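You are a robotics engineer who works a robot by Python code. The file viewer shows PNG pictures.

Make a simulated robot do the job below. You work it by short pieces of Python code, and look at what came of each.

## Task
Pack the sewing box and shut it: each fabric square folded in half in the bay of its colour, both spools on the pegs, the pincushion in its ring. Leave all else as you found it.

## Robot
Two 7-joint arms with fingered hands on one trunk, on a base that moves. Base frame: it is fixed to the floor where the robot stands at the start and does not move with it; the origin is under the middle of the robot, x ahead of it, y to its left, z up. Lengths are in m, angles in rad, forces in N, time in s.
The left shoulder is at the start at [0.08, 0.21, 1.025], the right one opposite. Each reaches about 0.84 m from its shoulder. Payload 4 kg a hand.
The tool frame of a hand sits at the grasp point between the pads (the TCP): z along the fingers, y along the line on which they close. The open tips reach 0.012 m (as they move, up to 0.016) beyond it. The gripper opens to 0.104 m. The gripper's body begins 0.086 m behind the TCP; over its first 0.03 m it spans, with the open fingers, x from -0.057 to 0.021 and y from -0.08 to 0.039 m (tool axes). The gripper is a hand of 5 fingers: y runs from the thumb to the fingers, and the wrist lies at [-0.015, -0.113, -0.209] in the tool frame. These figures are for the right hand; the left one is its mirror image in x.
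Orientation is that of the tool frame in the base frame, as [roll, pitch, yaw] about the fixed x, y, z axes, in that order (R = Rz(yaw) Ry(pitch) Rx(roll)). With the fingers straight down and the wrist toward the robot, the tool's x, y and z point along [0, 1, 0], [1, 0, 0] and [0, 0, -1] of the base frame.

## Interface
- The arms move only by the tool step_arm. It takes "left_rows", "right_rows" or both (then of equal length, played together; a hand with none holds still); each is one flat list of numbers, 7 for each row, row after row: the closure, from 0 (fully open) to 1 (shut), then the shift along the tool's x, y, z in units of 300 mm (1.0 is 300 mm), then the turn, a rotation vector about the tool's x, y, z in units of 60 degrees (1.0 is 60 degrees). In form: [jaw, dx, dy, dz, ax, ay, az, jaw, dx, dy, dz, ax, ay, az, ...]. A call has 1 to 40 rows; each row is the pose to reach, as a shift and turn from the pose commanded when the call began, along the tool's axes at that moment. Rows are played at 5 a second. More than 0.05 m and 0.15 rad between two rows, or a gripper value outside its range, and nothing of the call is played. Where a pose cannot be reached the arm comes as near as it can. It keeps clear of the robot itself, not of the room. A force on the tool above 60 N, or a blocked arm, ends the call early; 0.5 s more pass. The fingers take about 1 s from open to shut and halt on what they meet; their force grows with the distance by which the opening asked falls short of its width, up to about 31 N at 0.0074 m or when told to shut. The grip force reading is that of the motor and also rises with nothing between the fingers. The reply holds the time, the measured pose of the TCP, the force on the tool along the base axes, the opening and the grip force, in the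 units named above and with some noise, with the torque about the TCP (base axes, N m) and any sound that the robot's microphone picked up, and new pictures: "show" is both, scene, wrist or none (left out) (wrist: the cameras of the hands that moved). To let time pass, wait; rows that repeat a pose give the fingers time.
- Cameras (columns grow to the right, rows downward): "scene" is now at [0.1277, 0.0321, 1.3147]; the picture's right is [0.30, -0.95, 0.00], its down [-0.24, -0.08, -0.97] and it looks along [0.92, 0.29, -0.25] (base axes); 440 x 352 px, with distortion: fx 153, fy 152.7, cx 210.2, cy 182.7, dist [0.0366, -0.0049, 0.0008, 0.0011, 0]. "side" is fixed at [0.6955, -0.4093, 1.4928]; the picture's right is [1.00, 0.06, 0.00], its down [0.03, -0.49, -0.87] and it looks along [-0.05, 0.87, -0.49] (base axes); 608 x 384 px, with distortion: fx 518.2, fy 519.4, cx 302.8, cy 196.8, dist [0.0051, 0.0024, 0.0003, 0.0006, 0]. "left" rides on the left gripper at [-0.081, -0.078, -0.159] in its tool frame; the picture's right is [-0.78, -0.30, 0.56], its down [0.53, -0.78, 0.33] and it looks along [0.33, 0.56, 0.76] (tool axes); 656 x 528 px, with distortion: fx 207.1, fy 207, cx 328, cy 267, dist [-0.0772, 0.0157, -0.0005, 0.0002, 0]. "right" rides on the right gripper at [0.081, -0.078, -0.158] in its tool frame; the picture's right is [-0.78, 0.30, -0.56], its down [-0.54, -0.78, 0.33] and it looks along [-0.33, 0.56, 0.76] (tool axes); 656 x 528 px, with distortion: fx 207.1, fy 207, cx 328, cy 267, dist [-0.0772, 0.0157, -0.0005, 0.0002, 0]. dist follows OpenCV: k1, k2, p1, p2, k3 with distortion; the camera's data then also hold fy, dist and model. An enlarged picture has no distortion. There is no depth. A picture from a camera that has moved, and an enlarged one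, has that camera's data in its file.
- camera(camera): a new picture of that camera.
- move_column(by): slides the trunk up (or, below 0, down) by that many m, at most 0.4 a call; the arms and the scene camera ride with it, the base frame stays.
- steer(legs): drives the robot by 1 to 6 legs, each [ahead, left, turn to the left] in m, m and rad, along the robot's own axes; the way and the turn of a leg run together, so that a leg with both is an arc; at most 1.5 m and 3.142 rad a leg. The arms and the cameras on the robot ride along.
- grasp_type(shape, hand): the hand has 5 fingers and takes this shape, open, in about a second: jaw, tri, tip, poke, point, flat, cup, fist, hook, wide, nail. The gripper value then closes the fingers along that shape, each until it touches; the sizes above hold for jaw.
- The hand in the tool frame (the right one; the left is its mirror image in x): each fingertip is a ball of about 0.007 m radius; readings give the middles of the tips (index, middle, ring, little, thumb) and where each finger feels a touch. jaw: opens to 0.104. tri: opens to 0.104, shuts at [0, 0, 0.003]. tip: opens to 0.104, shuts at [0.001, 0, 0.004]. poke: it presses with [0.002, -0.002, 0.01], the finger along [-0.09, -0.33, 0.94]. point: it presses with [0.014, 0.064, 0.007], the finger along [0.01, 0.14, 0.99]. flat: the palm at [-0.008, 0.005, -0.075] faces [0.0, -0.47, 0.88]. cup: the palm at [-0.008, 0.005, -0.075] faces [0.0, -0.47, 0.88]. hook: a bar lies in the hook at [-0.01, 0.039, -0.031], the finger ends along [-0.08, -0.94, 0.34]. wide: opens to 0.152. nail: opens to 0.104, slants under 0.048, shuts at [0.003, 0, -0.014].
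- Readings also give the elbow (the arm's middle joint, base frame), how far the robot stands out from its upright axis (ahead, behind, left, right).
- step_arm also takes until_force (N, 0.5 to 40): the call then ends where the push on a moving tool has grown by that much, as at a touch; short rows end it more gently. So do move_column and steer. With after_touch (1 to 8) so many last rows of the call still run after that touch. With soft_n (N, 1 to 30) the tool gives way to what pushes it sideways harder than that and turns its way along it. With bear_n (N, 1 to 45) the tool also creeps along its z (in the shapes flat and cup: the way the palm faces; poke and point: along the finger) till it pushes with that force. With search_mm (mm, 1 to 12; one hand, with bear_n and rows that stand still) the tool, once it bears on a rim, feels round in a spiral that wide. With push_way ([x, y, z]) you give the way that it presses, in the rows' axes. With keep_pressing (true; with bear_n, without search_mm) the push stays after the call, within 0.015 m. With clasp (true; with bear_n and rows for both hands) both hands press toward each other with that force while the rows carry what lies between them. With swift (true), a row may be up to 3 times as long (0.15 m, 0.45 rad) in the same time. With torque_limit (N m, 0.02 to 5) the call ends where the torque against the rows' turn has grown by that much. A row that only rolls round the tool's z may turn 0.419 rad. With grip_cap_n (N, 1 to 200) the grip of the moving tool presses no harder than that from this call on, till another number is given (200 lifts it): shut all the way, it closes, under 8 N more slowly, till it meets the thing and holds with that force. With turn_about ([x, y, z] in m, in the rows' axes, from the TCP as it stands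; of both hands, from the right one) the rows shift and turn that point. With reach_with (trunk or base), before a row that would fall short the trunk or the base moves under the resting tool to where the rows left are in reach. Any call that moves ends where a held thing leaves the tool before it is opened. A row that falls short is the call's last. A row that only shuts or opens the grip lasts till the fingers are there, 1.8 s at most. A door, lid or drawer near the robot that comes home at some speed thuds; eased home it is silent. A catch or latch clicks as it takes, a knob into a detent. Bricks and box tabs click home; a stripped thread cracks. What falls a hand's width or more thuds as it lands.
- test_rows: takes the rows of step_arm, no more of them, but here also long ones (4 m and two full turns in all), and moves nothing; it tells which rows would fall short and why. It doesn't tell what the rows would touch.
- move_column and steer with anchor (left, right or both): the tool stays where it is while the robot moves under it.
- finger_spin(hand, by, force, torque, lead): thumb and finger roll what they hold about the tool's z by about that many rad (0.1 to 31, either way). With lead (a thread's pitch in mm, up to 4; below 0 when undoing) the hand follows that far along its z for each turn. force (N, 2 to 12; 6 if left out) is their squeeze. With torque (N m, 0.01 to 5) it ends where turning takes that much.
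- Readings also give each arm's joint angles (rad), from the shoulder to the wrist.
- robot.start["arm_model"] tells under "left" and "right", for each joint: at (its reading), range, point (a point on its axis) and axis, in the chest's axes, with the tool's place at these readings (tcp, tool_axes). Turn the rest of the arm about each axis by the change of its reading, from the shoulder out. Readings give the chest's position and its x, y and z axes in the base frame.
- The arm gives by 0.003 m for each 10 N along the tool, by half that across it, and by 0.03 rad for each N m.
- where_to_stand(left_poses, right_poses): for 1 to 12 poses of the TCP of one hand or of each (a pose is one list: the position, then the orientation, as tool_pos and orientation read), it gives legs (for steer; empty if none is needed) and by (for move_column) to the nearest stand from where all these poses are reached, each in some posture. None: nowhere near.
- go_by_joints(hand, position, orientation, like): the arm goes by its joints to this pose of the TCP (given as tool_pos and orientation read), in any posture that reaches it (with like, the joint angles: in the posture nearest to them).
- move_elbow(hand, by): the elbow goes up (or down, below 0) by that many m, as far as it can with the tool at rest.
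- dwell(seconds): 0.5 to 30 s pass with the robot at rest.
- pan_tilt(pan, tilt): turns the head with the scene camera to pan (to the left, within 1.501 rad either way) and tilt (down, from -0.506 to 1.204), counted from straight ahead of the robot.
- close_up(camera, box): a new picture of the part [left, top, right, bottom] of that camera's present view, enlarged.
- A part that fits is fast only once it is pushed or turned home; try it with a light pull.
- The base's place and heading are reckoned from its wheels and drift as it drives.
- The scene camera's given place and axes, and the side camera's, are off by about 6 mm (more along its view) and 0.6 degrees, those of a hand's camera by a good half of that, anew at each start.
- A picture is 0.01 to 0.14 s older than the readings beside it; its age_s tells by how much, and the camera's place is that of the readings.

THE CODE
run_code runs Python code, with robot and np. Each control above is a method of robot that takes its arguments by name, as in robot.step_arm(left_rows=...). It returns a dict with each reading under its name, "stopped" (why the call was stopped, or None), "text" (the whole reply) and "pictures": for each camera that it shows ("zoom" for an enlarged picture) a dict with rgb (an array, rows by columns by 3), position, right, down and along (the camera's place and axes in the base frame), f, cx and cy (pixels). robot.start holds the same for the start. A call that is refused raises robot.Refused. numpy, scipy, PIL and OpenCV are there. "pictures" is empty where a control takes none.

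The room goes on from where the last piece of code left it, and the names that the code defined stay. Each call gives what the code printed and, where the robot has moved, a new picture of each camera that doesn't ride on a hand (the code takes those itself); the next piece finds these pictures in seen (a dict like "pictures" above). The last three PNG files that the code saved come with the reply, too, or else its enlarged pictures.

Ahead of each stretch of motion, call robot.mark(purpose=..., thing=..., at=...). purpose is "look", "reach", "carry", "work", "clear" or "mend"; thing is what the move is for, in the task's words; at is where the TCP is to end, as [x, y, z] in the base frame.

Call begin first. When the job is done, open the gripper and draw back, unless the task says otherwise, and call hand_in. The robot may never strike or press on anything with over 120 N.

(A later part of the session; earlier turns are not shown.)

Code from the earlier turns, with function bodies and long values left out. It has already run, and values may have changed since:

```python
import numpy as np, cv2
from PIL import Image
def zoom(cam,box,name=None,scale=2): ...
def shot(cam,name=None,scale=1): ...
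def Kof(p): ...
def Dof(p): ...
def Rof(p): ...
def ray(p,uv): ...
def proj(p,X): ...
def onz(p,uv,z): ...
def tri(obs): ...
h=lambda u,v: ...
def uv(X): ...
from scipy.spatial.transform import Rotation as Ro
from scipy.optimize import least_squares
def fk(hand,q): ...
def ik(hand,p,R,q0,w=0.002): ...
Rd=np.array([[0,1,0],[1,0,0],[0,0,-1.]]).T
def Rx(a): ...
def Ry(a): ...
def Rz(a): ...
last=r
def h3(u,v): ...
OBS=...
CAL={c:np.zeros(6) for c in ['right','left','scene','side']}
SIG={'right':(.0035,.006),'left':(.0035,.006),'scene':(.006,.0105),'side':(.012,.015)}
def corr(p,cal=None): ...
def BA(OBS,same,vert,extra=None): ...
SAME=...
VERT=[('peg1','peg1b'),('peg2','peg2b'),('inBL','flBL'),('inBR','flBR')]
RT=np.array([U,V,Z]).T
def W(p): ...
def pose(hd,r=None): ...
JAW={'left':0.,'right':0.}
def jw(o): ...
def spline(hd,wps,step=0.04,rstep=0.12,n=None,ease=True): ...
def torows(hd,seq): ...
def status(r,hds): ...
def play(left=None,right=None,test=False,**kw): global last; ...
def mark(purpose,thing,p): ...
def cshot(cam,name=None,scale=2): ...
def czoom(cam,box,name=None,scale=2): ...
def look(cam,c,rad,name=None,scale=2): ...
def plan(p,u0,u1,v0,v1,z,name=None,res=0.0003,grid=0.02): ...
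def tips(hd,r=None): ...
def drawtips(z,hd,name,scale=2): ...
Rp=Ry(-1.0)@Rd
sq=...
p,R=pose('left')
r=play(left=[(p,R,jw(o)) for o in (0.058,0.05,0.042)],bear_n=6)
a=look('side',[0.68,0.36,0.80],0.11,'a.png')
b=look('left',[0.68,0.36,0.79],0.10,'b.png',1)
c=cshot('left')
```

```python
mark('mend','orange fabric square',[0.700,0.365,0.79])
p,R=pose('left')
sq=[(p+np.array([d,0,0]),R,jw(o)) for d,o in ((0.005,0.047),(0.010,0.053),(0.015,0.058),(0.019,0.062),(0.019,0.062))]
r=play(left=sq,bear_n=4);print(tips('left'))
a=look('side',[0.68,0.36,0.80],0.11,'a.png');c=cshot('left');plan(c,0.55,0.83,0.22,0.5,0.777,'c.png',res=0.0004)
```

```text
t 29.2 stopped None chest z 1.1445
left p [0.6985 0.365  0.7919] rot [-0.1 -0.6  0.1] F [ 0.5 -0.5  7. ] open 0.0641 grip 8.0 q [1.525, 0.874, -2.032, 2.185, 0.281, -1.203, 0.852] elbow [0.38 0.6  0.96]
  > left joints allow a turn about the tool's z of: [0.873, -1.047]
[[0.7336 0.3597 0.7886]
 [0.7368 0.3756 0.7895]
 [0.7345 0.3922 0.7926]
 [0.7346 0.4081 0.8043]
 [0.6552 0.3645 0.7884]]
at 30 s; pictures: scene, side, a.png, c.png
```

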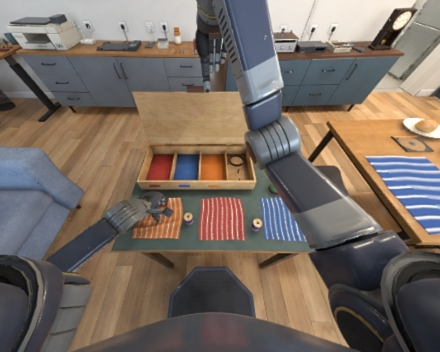

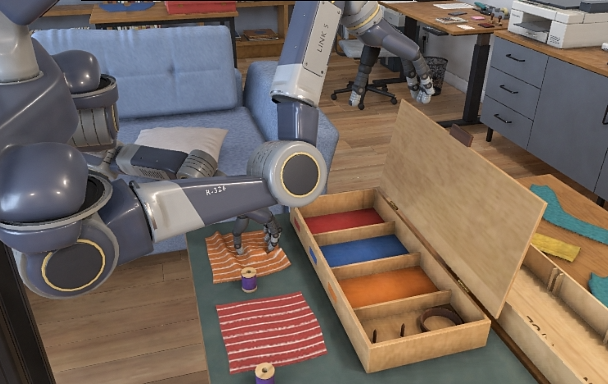

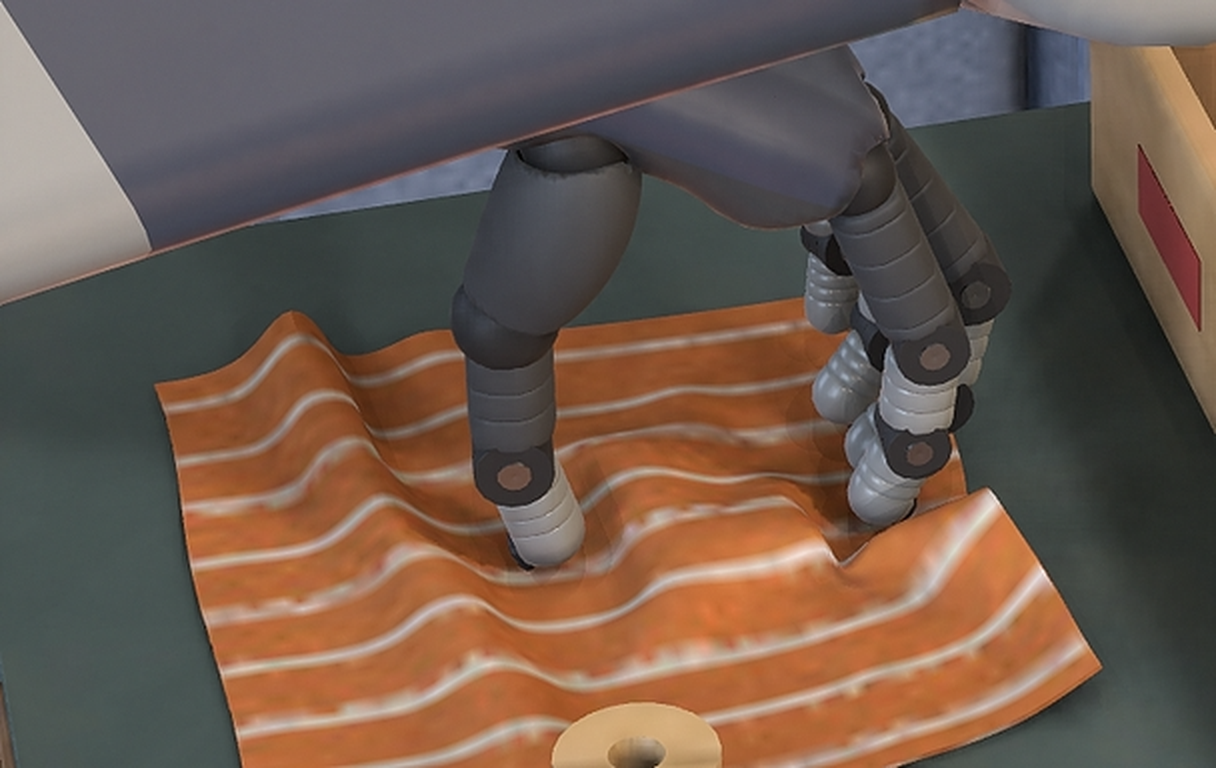

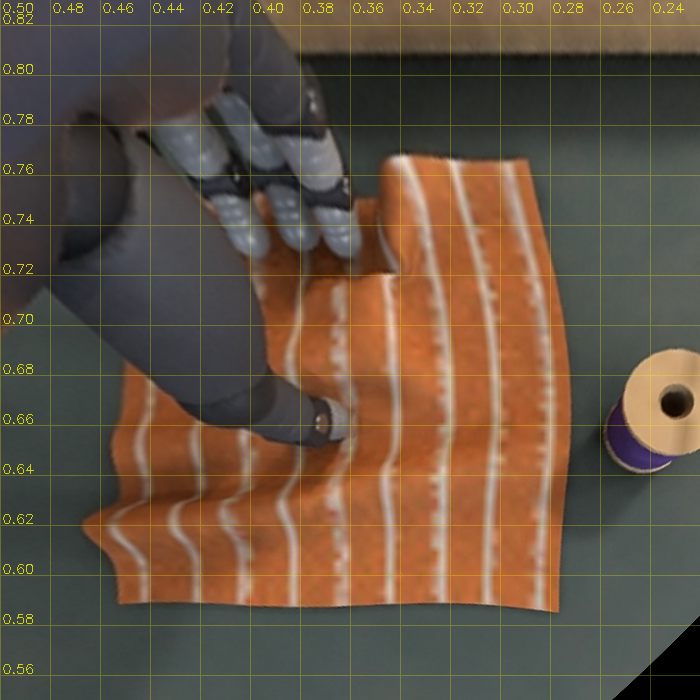

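```python
rr=robot.camera(camera='side');print(rr.keys())
last=robot.dwell(seconds=0.5);status(last,['left'])
fa=look('side',[0.695,0.362,0.79],0.06);fb=look('left',[0.695,0.362,0.79],0.055)
drawtips(fa,'left','a.png');drawtips(fb,'left','b.png');FT=tips('left');print(FT)
print(proj(fa,FT@RT.T)*2,proj(fb,FT@RT.T)*2)
fc=czoom('right',[280,220,400,390]);drawtips(fc,'right','c.png');FTR=tips('right');print(proj(fc,FTR@RT.T)*2)
```

```text
dict_keys(['stopped', 'text', 'taken', 'pictures'])
t 30.3 stopped None chest z 1.1444
left p [0.6982 0.3656 0.7924] rot [-0.1 -0.5  0.1] F [-1.7 -0.   6.6] open 0.0547 grip 1.2 q [1.525, 0.874, -2.032, 2.187, 0.281, -1.204, 0.852] elbow [0.38 0.6  0.96]
  > left_mean force: [-1.68, -0.63, 6.7]
  > right_mean force: [-0.35, -0.06, 0.3]
[[0.7295 0.3593 0.789 ]
 [0.7309 0.3762 0.7888]
 [0.7254 0.392  0.7922]
 [0.7278 0.4086 0.8047]
 [0.6591 0.3652 0.7893]]
[[930.7956 431.2897]
 [909.5646 348.4621]
 [831.8473 255.4822]
 [817.5933  84.5749]
 [300.9759 498.0744]] [[537.9775 143.3401]
 [414.3157 216.5785]
 [296.9144 324.2624]
 [ 99.5956 354.1719]
 [718.6302 831.4105]]
[[616.2492 221.112 ]
 [684.4438 274.4292]
 [762.8015 315.7402]
 [887.7126 335.669 ]
 [408.9088 908.8336]]
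at 30 s; pictures: scene, side, a.png, b.png, c.png
```

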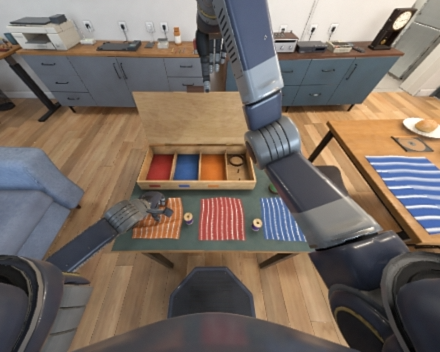

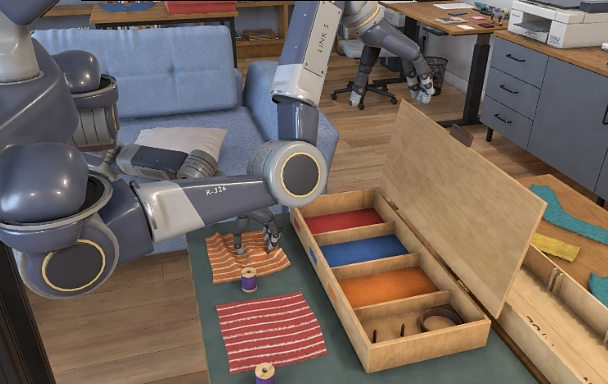

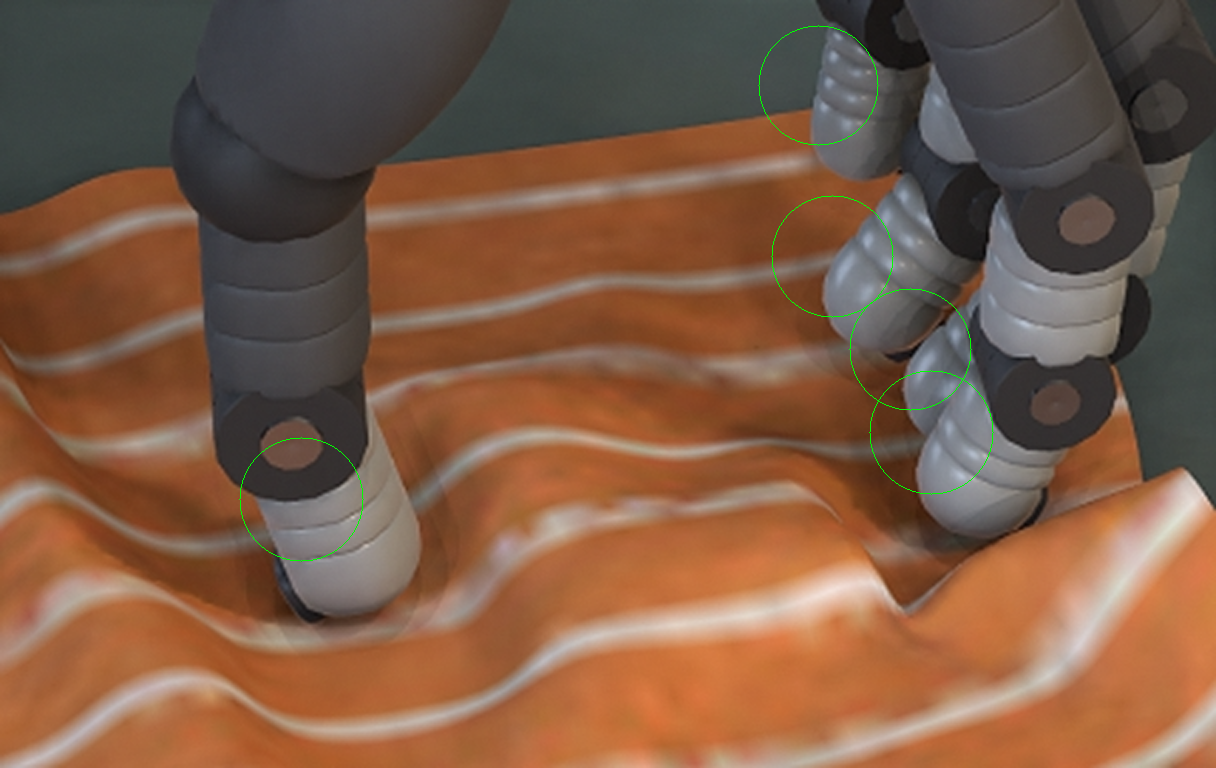

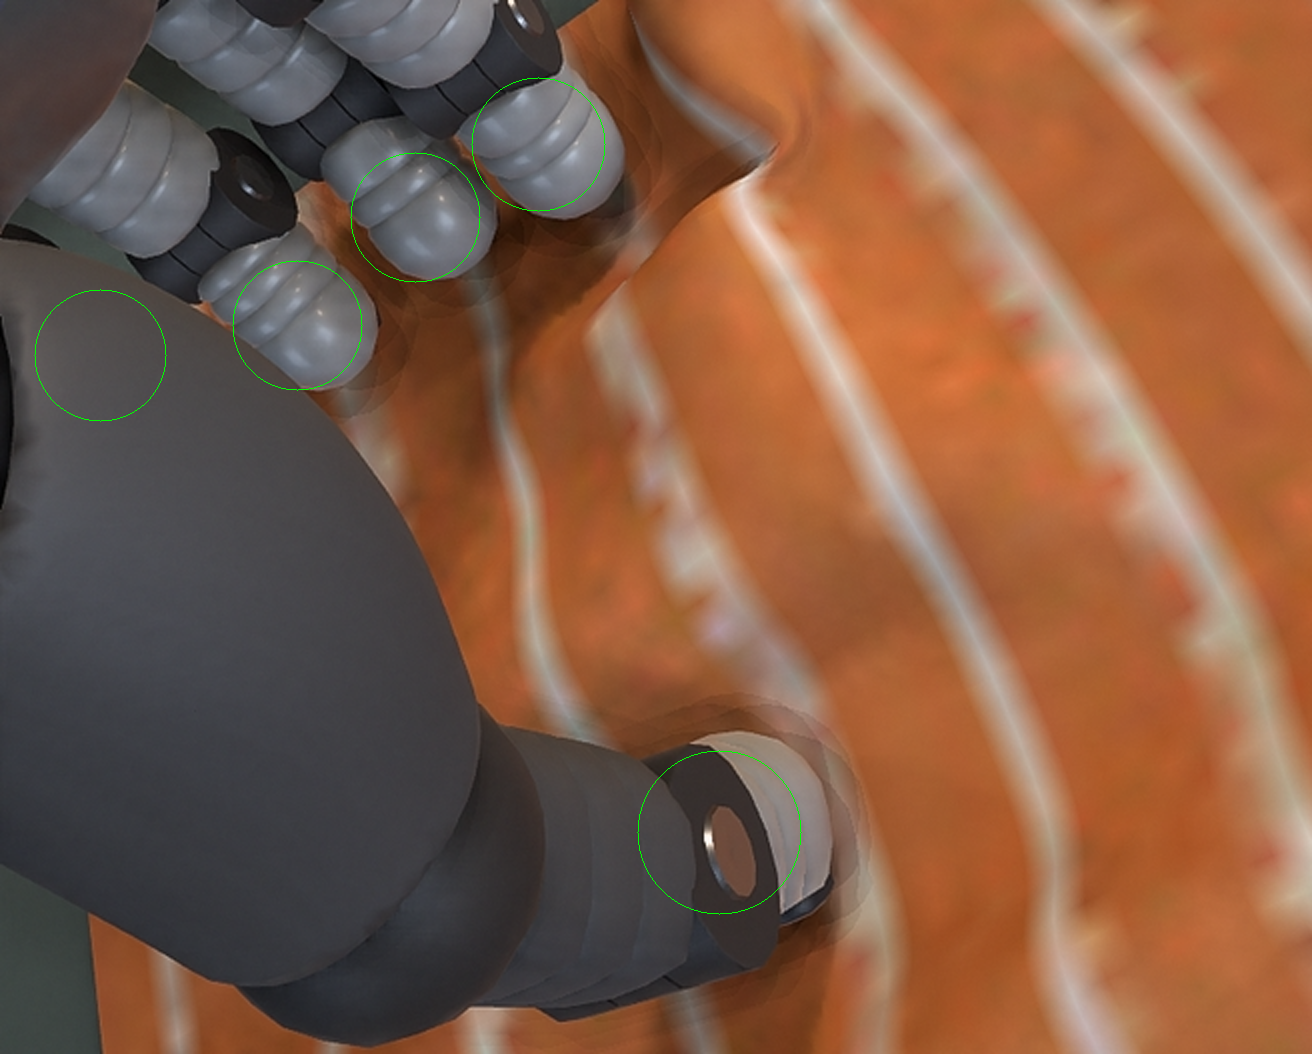

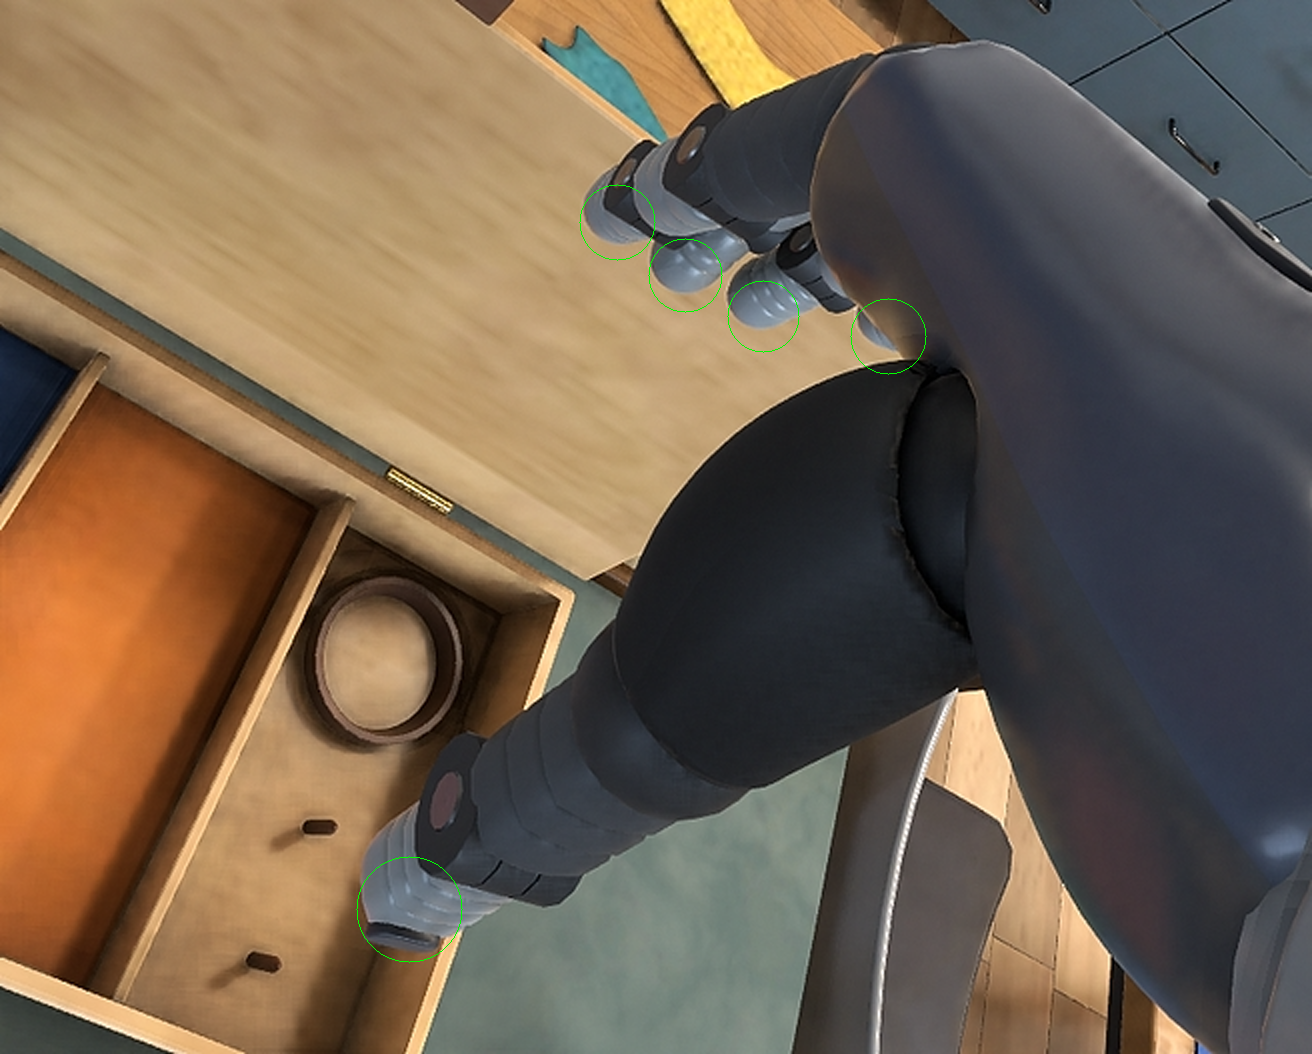

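```python
def uncorr(q):
    c=CAL[q['cam']];R=Ro.from_rotvec(c[3:]).as_matrix().T@Rof(q);p=dict(q)
    p['position']=np.array(q['position'])-R.T@c[:3];p['right'],p['down'],p['along']=R;return p
fa_,fb_,fc_=uncorr(fa),uncorr(fb),uncorr(fc)
CTRL=[(fa_,h(353,549),FT[4]),(fa_,h(981,477),FT[0]),(fa_,h(884,297),FT[2]),(fa_,h(868,122),FT[3]),
(fb_,h(557,152),FT[0]),(fb_,h(432,216),FT[1]),(fb_,h(314,326),FT[2]),(fb_,h(750,812),FT[4]),
(fc_,h(618,208),FTR[0]),(fc_,h(686,257),FTR[1]),(fc_,h(763,292),FTR[2]),(fc_,h(413,890),FTR[4])]
def BA(OBS,same,vert,extra=None):
    names=list(OBS);X0=np.array([tri([(corr(p),u) for p,u in OBS[n]])[0] for n in names]);cams=list(CAL)
    rays={n:[(p,Rof(p)@ray(p,u)[1]) for p,u in OBS[n]] for n in names}
    cr=[(p,Rof(p)@ray(p,u)[1],W(X)) for p,u,X in CTRL]
    def f(x):
        cal={c:x[6*i:6*i+6] for i,c in enumerate(cams)};X=dict(zip(names,x[24:].reshape(-1,3)));res=[]
        Rc={c:Ro.from_rotvec(cal[c][3:]).as_matrix() for c in cams}
        for c in cams:res+=list(cal[c][:3]/SIG[c][0])+list(cal[c][3:]/SIG[c][1])
        for n in names:
            for p,d in rays[n]:
                R=Rof(p);y=Rc[p['cam']]@(R@(X[n]-p['position'])-cal[p['cam']][:3]);res+=list((y/np.linalg.norm(y)-d)/0.0015)
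        for p,d,Y in cr:
            y=Rc[p['cam']]@(Rof(p)@(Y-p['position'])-cal[p['cam']][:3]);res+=list((y-d*np.linalg.norm(y))/0.0008)
        for g in same:
            zz=np.array([X[n][2] for n in g]);res+=list((zz-zz.mean())/0.0007)
        for a,b in vert:res+=list((X[a]-X[b])[:2]/0.0005)
        if extra:res+=list(extra(X))
        return np.array(res)
    s=least_squares(f,np.r_[np.concatenate([CAL[c] for c in cams]),X0.ravel()],loss='soft_l1',x_scale=0.01)
    for i,c in enumerate(cams):CAL[c]=s.x[6*i:6*i+6]
    return dict(zip(names,s.x[24:].reshape(-1,3)))
P=BA(OBS,SAME,VERT);print(CAL)
for n in P:print(n,uv(P[n]).round(4),max(tri([(corr(p),u) for p,u in OBS[n]])[1]),end='; ')
print()
for p,u,X in CTRL:
    o,d=ray(corr(p),u);e=W(X)-o;print(p['cam'],round(1000*np.linalg.norm(e-d*(e@d)),1),end=' ')
print()
CH=uv(last['chest position']);print(CH)
qL=np.array(last['left_joint angles']);qR=np.array([1.0,0.9,-1.6,1.9,0.3,-1.3,0.8])
for yaw in (90,65):
  print('yaw',yaw)
  for n,pl,pr in [('or',[.73,.365,.795],[.60,.365,.795]),('red',[.73,.11,.795],[.60,.11,.795]),('blue',[.72,-.147,.795],[.60,-.14,.795]),('orbay',[.975,.14,.82],[.845,.14,.82]),('orbayhi',[.975,.14,.95],[.845,.14,.95]),('redbay',[.975,.42,.82],[.845,.42,.82])]:
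    a,e=ik('left',np.array(pl)-CH,Rz(-yaw)@Rd,qL);b,e2=ik('right',np.array(pr)-CH,Rz(yaw)@Rd,qR)
    print(' ',n,a.round(2),round(e,3),b.round(2),round(e2,3))
```

```text
{'right': array([ 0.0009,  0.0013, -0.0053,  0.002 , -0.0006,  0.0011]), 'left': array([-0.0008,  0.0012, -0.0008,  0.0001, -0.0047, -0.0086]), 'scene': array([-0.0005, -0.0081, -0.0057,  0.0083,  0.0001, -0.0083]), 'side': array([-0.0013,  0.0019,  0.004 , -0.0006, -0.01  , -0.0044])}
peg1 [0.8443 0.0209 0.8158] 0.9; peg2 [0.9002 0.0205 0.8158] 0.5; peg1b [0.8443 0.0208 0.7862] 0.6; peg2b [0.9003 0.0206 0.7861] 0.3; inFR [ 0.8126 -0.0326  0.8419] 1.0; inBR [ 1.0306 -0.033   0.8418] 0.7; inFL [0.8147 0.4672 0.8419] 0.5; inBL [1.0334 0.4659 0.8419] 0.6; flBL [1.0334 0.4659 0.7862] 0.6; flBR [ 1.0305 -0.0331  0.7862] 1.0; div3 [1.0302 0.0774 0.82  ] 1.0; div2 [1.0295 0.2077 0.8201] 0.6; div1 [1.0311 0.3394 0.82  ] 1.4; orBL [0.7572 0.4528 0.782 ] 0.4; orBR [0.7542 0.2761 0.7819] 0.8; orFR [0.5772 0.2805 0.782 ] 0.6; orFL [0.5807 0.4571 0.7823] 0.6; redBL [0.7544 0.1999 0.782 ] 0.9; redBR [0.7549 0.0234 0.7816] 1.6; redFR [0.5776 0.0242 0.782 ] 0.5; redFL [0.5776 0.2006 0.7828] 0.8; blBL [ 0.7591 -0.0634  0.7822] 0.3; blFL [ 0.5828 -0.048   0.7821] 0.6; spL [0.6554 0.243  0.8218] 0.5; spR [ 0.6306 -0.0189  0.8214] 1.4; ring [0.9782 0.0206 0.8001] 0.9; hingeR [1.0426 0.0563 0.8421] 0.5; hingeL [1.0443 0.376  0.8421] 1.3; lidTL [1.0816 0.4673 1.0814] 7.2; tabTL [1.0946 0.2509 1.0971] 1.5; tabTR [1.0932 0.1829 1.0977] 1.1; 
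side 0.5 side 0.4 side 0.3 side 0.5 left 0.8 left 0.2 left 0.4 left 1.0 right 0.2 right 0.5 right 1.6 right 1.6 
[0.3118 0.1532 1.1444]
yaw 90
  or [ 1.15  0.89 -1.4   1.55  1.5  -1.49 -1.26] 0.0 [-0.12  0.99 -1.48  1.52  0.96 -0.98  0.03] 0.0
  red [ 0.45  0.97 -1.46  1.52  1.33 -1.09 -0.63] 0.0 [ 1.05  0.9  -1.87  2.07  1.16 -1.1  -0.54] 0.0
  blue [ 1.87 -1.15 -1.87  0.83 -0.47 -1.19 -1.22] 0.008 [ 1.79  0.77 -1.56  1.85  1.45 -1.76 -1.47] 0.0
  orbay [-0.17  1.37 -0.84  0.03  1.49 -1.26 -1.53] 0.014 [ 0.31  1.01 -1.06  1.09  1.38 -1.34 -1.01] 0.0
  orbayhi [-0.16  1.58 -0.85  0.03  1.48 -1.46 -1.4 ] 0.007 [ 0.28  1.23 -0.93  1.17  1.46 -1.54 -0.83] 0.0
  redbay [ 0.29  1.37 -0.86  0.03  1.47 -1.5  -1.9 ] 0.023 [-0.65  1.36 -0.68  0.03  1.25 -1.02 -1.11] 0.005
yaw 65
  or [ 1.34  0.88 -1.55  1.74  1.36 -1.24 -0.83] 0.0 [-0.18  0.95 -1.51  1.61  0.56 -1.13  0.68] 0.0
  red [ 0.51  1.05 -1.66  1.7   0.98 -0.92  0.1 ] 0.0 [ 1.01  1.09 -2.09  2.21  0.7  -0.87  0.3 ] 0.0
  blue [ 1.87 -0.93 -2.35  0.94 -0.3  -1.11 -0.53] 0.0 [ 1.87  1.32 -2.    1.98  1.77 -0.96 -1.18] 0.0
  orbay [ 0.01  1.24 -1.05  0.47  1.45 -1.04 -0.88] 0.0 [ 0.45  1.   -1.25  1.34  1.19 -1.11 -0.42] 0.0
  orbayhi [ 0.05  1.44 -1.04  0.59  1.46 -1.24 -0.71] 0.0 [ 0.4   1.22 -1.07  1.41  1.29 -1.36 -0.29] 0.0
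  redbay [ 0.42  1.28 -0.92  0.3   1.52 -1.33 -1.42] 0.0 [-0.5   1.24 -1.05  0.5   1.13 -0.88 -0.27] 0.0
at 30 s; pictures: none, as the robot has not moved
```

```python
mark('mend','orange fabric square',[0.712,0.365,0.792])
p,R=pose('left')
sq=[(p+np.array([d,0,0]),R,JAW['left']) for d in (0.005,0.010,0.014,0.014)]
r=play(left=sq,bear_n=4);print(tips('left'))
a=look('side',[0.68,0.36,0.80],0.11,'a.png');c=cshot('left');plan(c,0.55,0.83,0.22,0.5,0.782,'c.png',res=0.0004)
YL=Rz(-78)@Rd;YR=Rz(78)@Rd
sl=spline('left',[([0.712,0.366,0.815],Rd,None),([0.725,0.366,0.84],Rz(-50)@Rd,jw(0.066)),([0.728,0.366,0.825],YL,jw(0.066))],n=22)
sr=spline('right',[([0.72,0.15,1.08],Rz(30)@Rd,None),([0.61,0.27,0.92],Rz(65)@Rd,jw(0.066)),([0.60,0.366,0.83],YR,jw(0.066))],n=22)
play(left=sl,right=sr,test=True)
```

```text
t 31.5 stopped None chest z 1.1444
left p [0.7113 0.3653 0.7918] rot [-0.1 -0.5  0.1] F [-2.2 -0.9  4.7] open 0.0544 grip 0.7 q [1.473, 0.866, -1.972, 2.145, 0.309, -1.208, 0.836] elbow [0.39 0.6  0.96]
  > left joints allow a turn about the tool's z of: [4.014, -1.047]
[[0.7426 0.359  0.7884]
 [0.7448 0.3763 0.7889]
 [0.7386 0.3917 0.7916]
 [0.741  0.4084 0.8041]
 [0.6716 0.3664 0.7893]]
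22 rows: every row is in reach
left fingertips at the last pose, as now bent (base frame): [[0.579, 0.556, 0.819], [0.594, 0.563, 0.821], [0.605, 0.576, 0.824], [0.62, 0.583, 0.836], [0.548, 0.621, 0.82]]
right fingertips at the last pose, as now bent (base frame): [[0.432, 0.599, 0.828], [0.449, 0.602, 0.827], [0.466, 0.604, 0.831], [0.481, 0.604, 0.85], [0.453, 0.483, 0.829]]
at 32 s; pictures: scene, side, a.png, c.png
```

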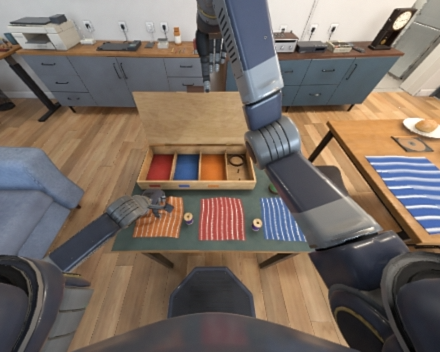

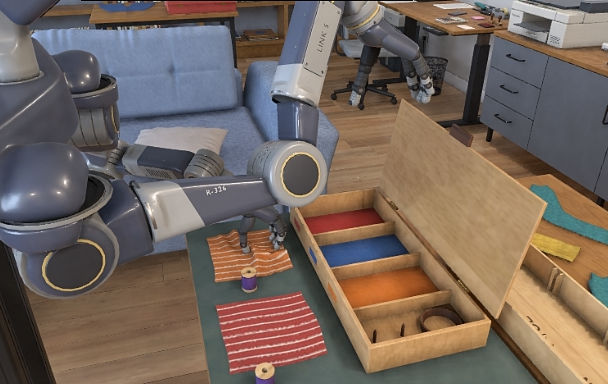

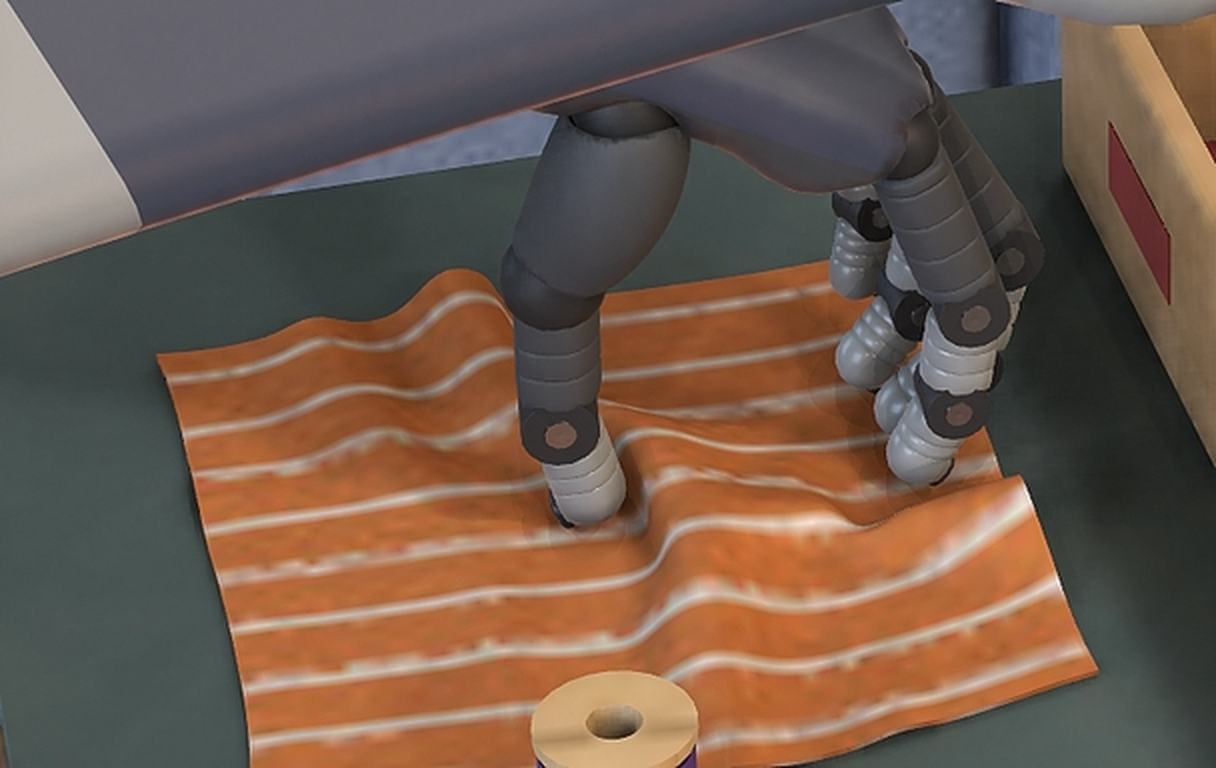

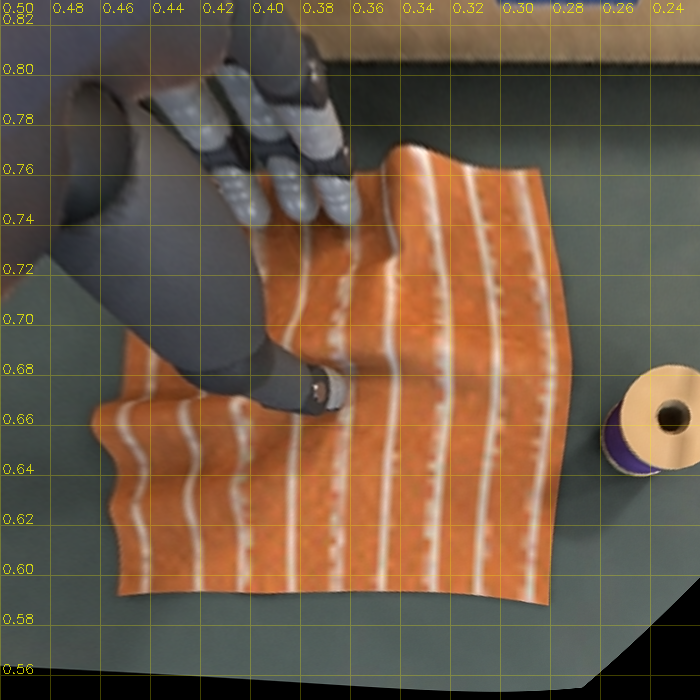

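```python
YL=Rz(-84)@Rd;YR=Rz(84)@Rd
mark('reach','orange fabric square',[0.735,0.361,0.792])
sl=spline('left',[([0.712,0.366,0.815],Rd,None),([0.722,0.364,0.835],Rz(-50)@Rd,jw(0.066)),([0.733,0.361,0.815],YL,jw(0.066))],n=22)
sr=spline('right',[([0.72,0.15,1.08],Rz(30)@Rd,None),([0.62,0.28,0.92],Rz(68)@Rd,jw(0.066)),([0.613,0.366,0.815],YR,jw(0.066))],n=22)
r=play(left=sl,right=sr);print(tips('left'),tips('right'))
c=cshot('left');plan(c,0.55,0.83,0.22,0.5,0.782,'a.png',res=0.0004)
c=cshot('right');plan(c,0.55,0.83,0.22,0.5,0.782,'b.png',res=0.0004)
look('scene',[0.68,0.36,0.82],0.2,'c.png');
```

```text
t 36.9 stopped None chest z 1.1434
left p [0.7332 0.3616 0.8128] rot [ -0.   -0.3 -83.8] F [ 0.4 -0.7  0.1] open 0.0644 grip 0.0 q [1.178, 1.211, -1.676, 1.635, 1.78, -1.161, -1.124] elbow [0.48 0.63 1.04]
right p [0.6129 0.3642 0.8146] rot [ 0.  -0.1 83.7] F [-0.6 -0.2 -0.1] open 0.0672 grip 0.1 q [-0.099, 1.134, -1.569, 1.571, 0.976, -0.941, 0.267] elbow [ 0.66 -0.05  1.02]
  > left joints allow a turn about the tool's z of: [2.443, -1.571]
  > right joints allow a turn about the tool's z of: [2.793, -1.571]
[[0.7309 0.3222 0.8082]
 [0.749  0.3231 0.81  ]
 [0.7645 0.325  0.813 ]
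 [0.78   0.3245 0.8259]
 [0.7281 0.4019 0.8097]] [[0.6113 0.4045 0.81  ]
 [0.6283 0.4022 0.8106]
 [0.6441 0.4018 0.8147]
 [0.6596 0.4017 0.8275]
 [0.6089 0.3237 0.8115]]
at 37 s; pictures: scene, side, a.png, b.png, c.png
```

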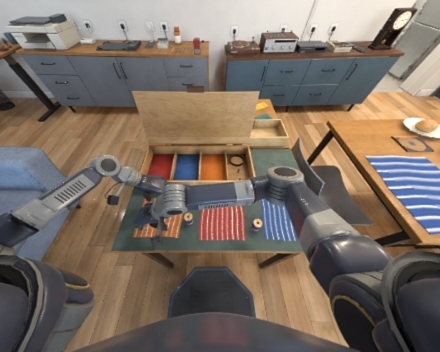

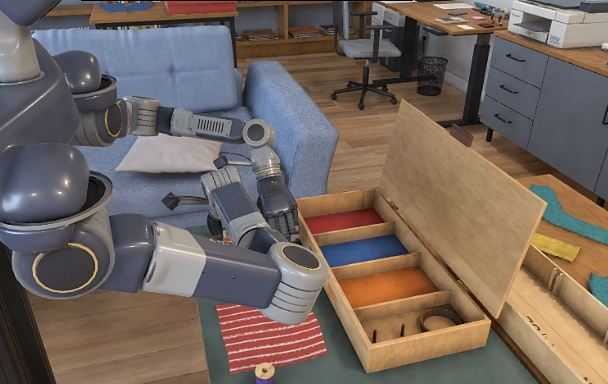

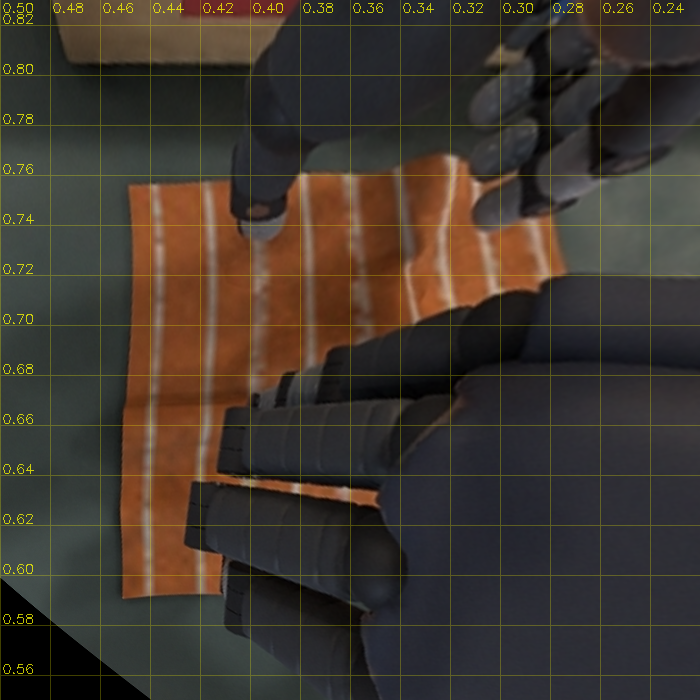

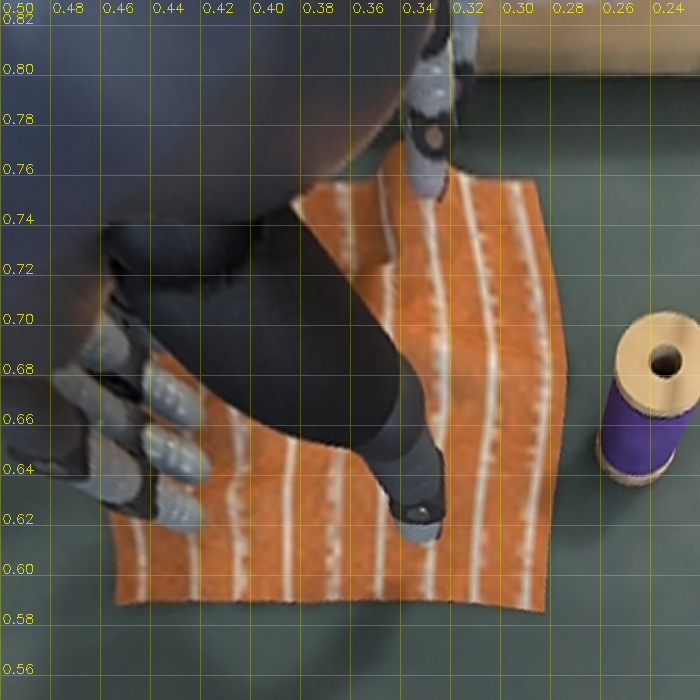

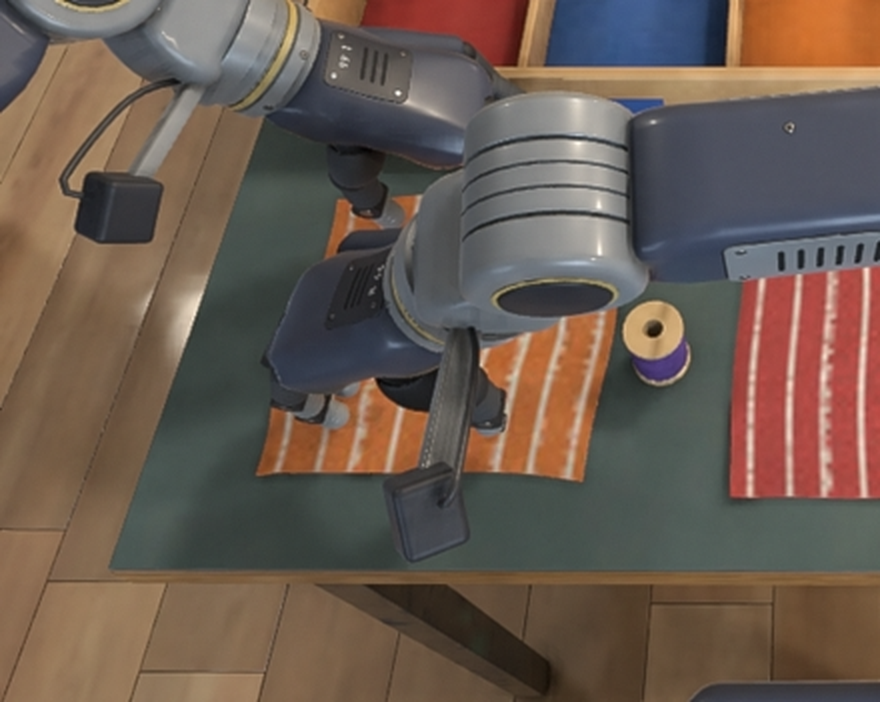

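```python
YL=Rz(-84)@Rd@Rx(-1);YR=Rz(84)@Rd@Rx(-1)
mark('reach','orange fabric square',[0.733,0.360,0.792])
pl=[0.733,0.360];pr=[0.613,0.3675]
r=play(left=[(pl+[z],YL,JAW['left']) for z in (0.804,0.798,0.797,0.797,0.797,0.797)],right=[(pr+[z],YR,JAW['right']) for z in (0.805,0.798,0.797,0.797,0.797,0.797)],bear_n=5,grip_cap_n=10)
print(tips('left'),tips('right'))
def hold(hd,js):
    p,R=pose(hd);return [(p,R,j) for j in js]
js=[jw(o) for o in (0.056,0.044,0.032,0.022)]
r=play(left=hold('left',js),right=hold('right',js),bear_n=5)
print(tips('left'),tips('right'))
look('left',[0.72,0.36,0.79],0.10,'a.png',1);look('right',[0.65,0.36,0.79],0.10,'b.png',1);look('scene',[0.66,0.36,0.79],0.13,'c.png');
```

```text
t 38.6 stopped None chest z 1.1438
left p [0.7328 0.3591 0.7911] rot [  0.5  -0.6 -84.2] F [-0.6 -0.3  4.8] open 0.0644 grip 0.0 q [1.178, 1.159, -1.705, 1.602, 1.747, -1.136, -1.171] elbow [0.47 0.63 1.03]
right p [0.6128 0.3678 0.7909] rot [-0.2 -0.8 84.3] F [-0.4  0.4  2.6] open 0.0635 grip 0.0 q [-0.105, 1.082, -1.593, 1.529, 0.932, -0.885, 0.241] elbow [ 0.66 -0.05  1.  ]
  > left_mean force: [0.06, 0.22, 4.71]
  > right_mean force: [-0.03, 0.27, 4.86]
  > left joints allow a turn about the tool's z of: [2.443, -1.571]
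  > right joints allow a turn about the tool's z of: [2.793, -1.571]
[[0.7302 0.3197 0.7867]
 [0.7483 0.3204 0.7886]
 [0.7637 0.3222 0.7918]
 [0.7791 0.3217 0.8048]
 [0.7299 0.4002 0.7879]] [[0.6109 0.4082 0.7867]
 [0.6278 0.4061 0.7874]
 [0.6437 0.4057 0.7915]
 [0.6591 0.4056 0.8044]
 [0.6085 0.3275 0.7876]]
t 40.7 stopped None chest z 1.1439
left p [0.7331 0.3574 0.7914] rot [  0.4  -1.2 -84.3] F [-0.5 -3.1  6.4] open 0.0227 grip 9.5 q [1.178, 1.15, -1.703, 1.597, 1.754, -1.136, -1.182] elbow [0.47 0.63 1.02]
right p [0.6125 0.3689 0.7918] rot [-0.3 -1.2 84.3] F [0.4 3.  4.3] open 0.0251 grip 10.0 q [-0.099, 1.075, -1.597, 1.532, 0.922, -0.874, 0.243] elbow [ 0.65 -0.05  1.  ]
  > left_mean force: [0.54, -0.84, 4.18]
  > right_mean force: [0.04, 0.65, 3.88]
  > left joints allow a turn about the tool's z of: [2.443, -1.571]
  > right joints allow a turn about the tool's z of: [2.793, -1.571]
[[0.7285 0.3405 0.7892]
 [0.7453 0.3406 0.7885]
 [0.7608 0.345  0.7917]
 [0.7767 0.3445 0.8031]
 [0.731  0.3639 0.7914]] [[0.6081 0.3833 0.7902]
 [0.6257 0.3904 0.7891]
 [0.6407 0.3833 0.7932]
 [0.6561 0.3834 0.8042]
 [0.6107 0.3619 0.792 ]]
at 41 s; pictures: scene, side, a.png, b.png, c.png
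```

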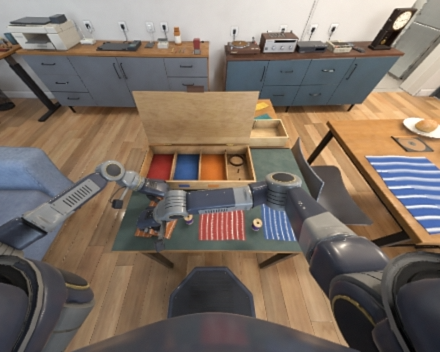

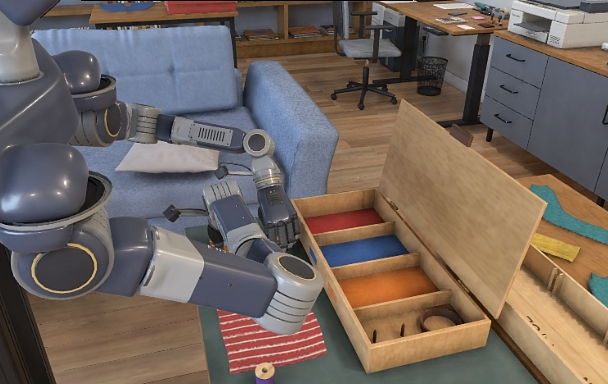

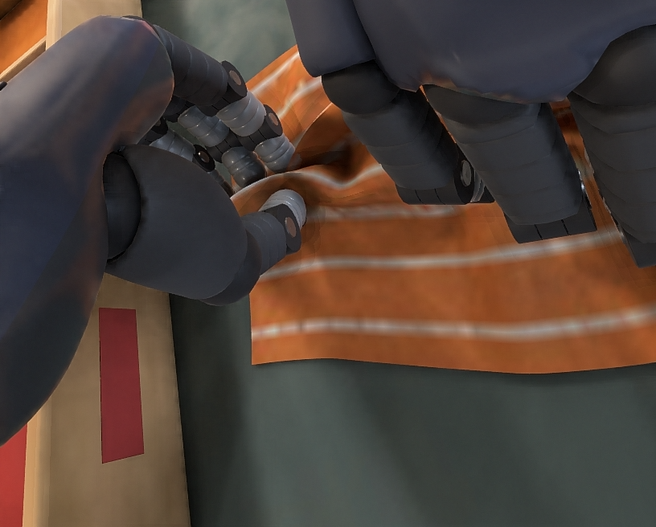

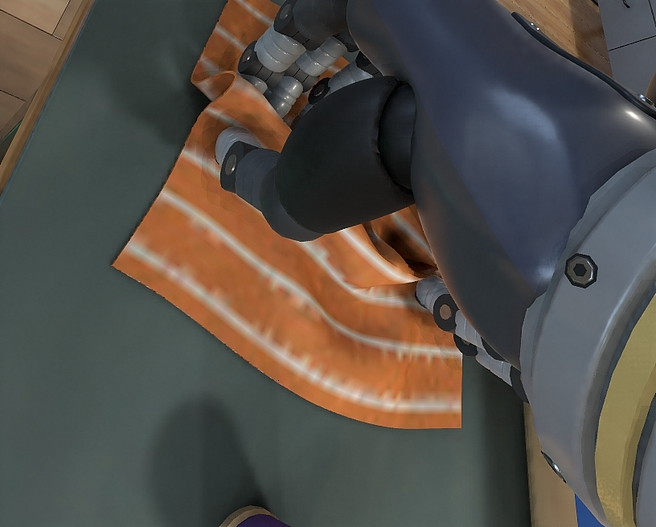

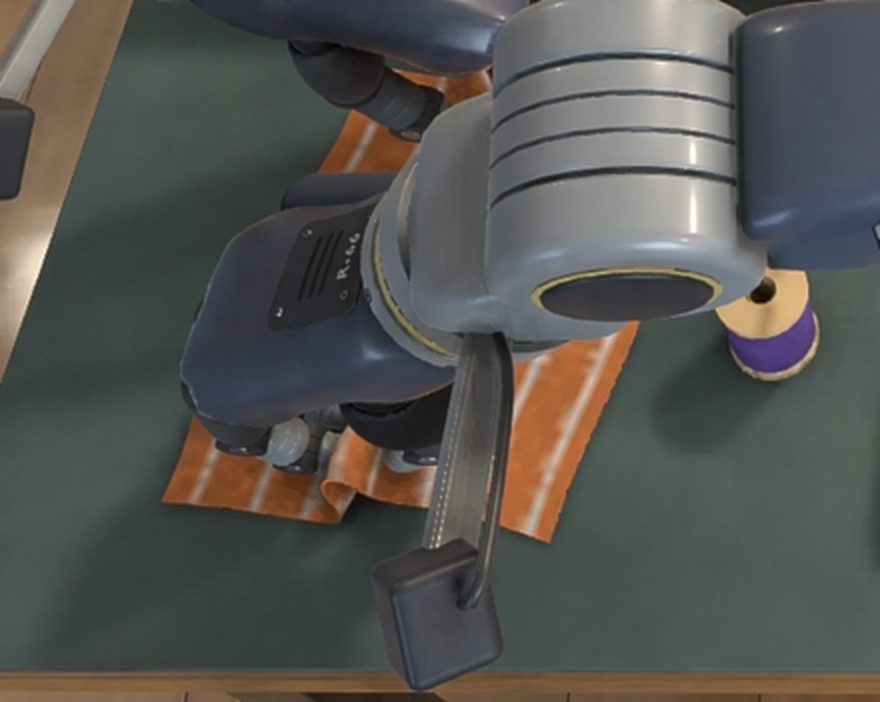

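```python
js=[jw(o) for o in (0.012,0.004,0.004)]
r=play(left=hold('left',js),right=hold('right',js),bear_n=2,grip_cap_n=8)
print(np.array(r['left_fingertips']),np.array(r['right_fingertips']))
look('left',[0.73,0.355,0.79],0.05,'a.png',1);look('right',[0.615,0.37,0.79],0.05,'b.png',1);look('scene',[0.62,0.36,0.79],0.09,'c.png');
```

```text
t 41.9 stopped None chest z 1.1438
left p [0.7334 0.3599 0.7919] rot [  0.3  -1.  -84.2] F [ 0.3 -0.7  1.2] open 0.0133 grip 8.2 q [1.182, 1.154, -1.702, 1.6, 1.751, -1.14, -1.178] elbow [0.47 0.62 1.02]
right p [0.6127 0.3686 0.7921] rot [-0.2 -1.  84.1] F [-0.   1.1  1.9] open 0.0185 grip 8.5 q [-0.101, 1.077, -1.595, 1.531, 0.925, -0.881, 0.243] elbow [ 0.65 -0.05  1.  ]
  > left_mean force: [0.81, -2.02, 3.8]
  > right_mean force: [-0.61, 1.94, 3.09]
  > left joints allow a turn about the tool's z of: [2.443, -1.571]
  > right joints allow a turn about the tool's z of: [2.793, -1.571]
[[-0.0056  0.0116  0.0025]
 [ 0.0112  0.0126  0.0028]
 [ 0.0268  0.0088 -0.0005]
 [ 0.043   0.0121 -0.0116]
 [-0.0012 -0.0046 -0.0005]] [[ 0.0059  0.0107  0.0019]
 [-0.0112  0.0169  0.0031]
 [-0.0271  0.014  -0.0006]
 [-0.0438  0.0141 -0.0121]
 [ 0.0003 -0.0061 -0.0007]]
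at 42 s; pictures: scene, side, a.png, b.png, c.png
```

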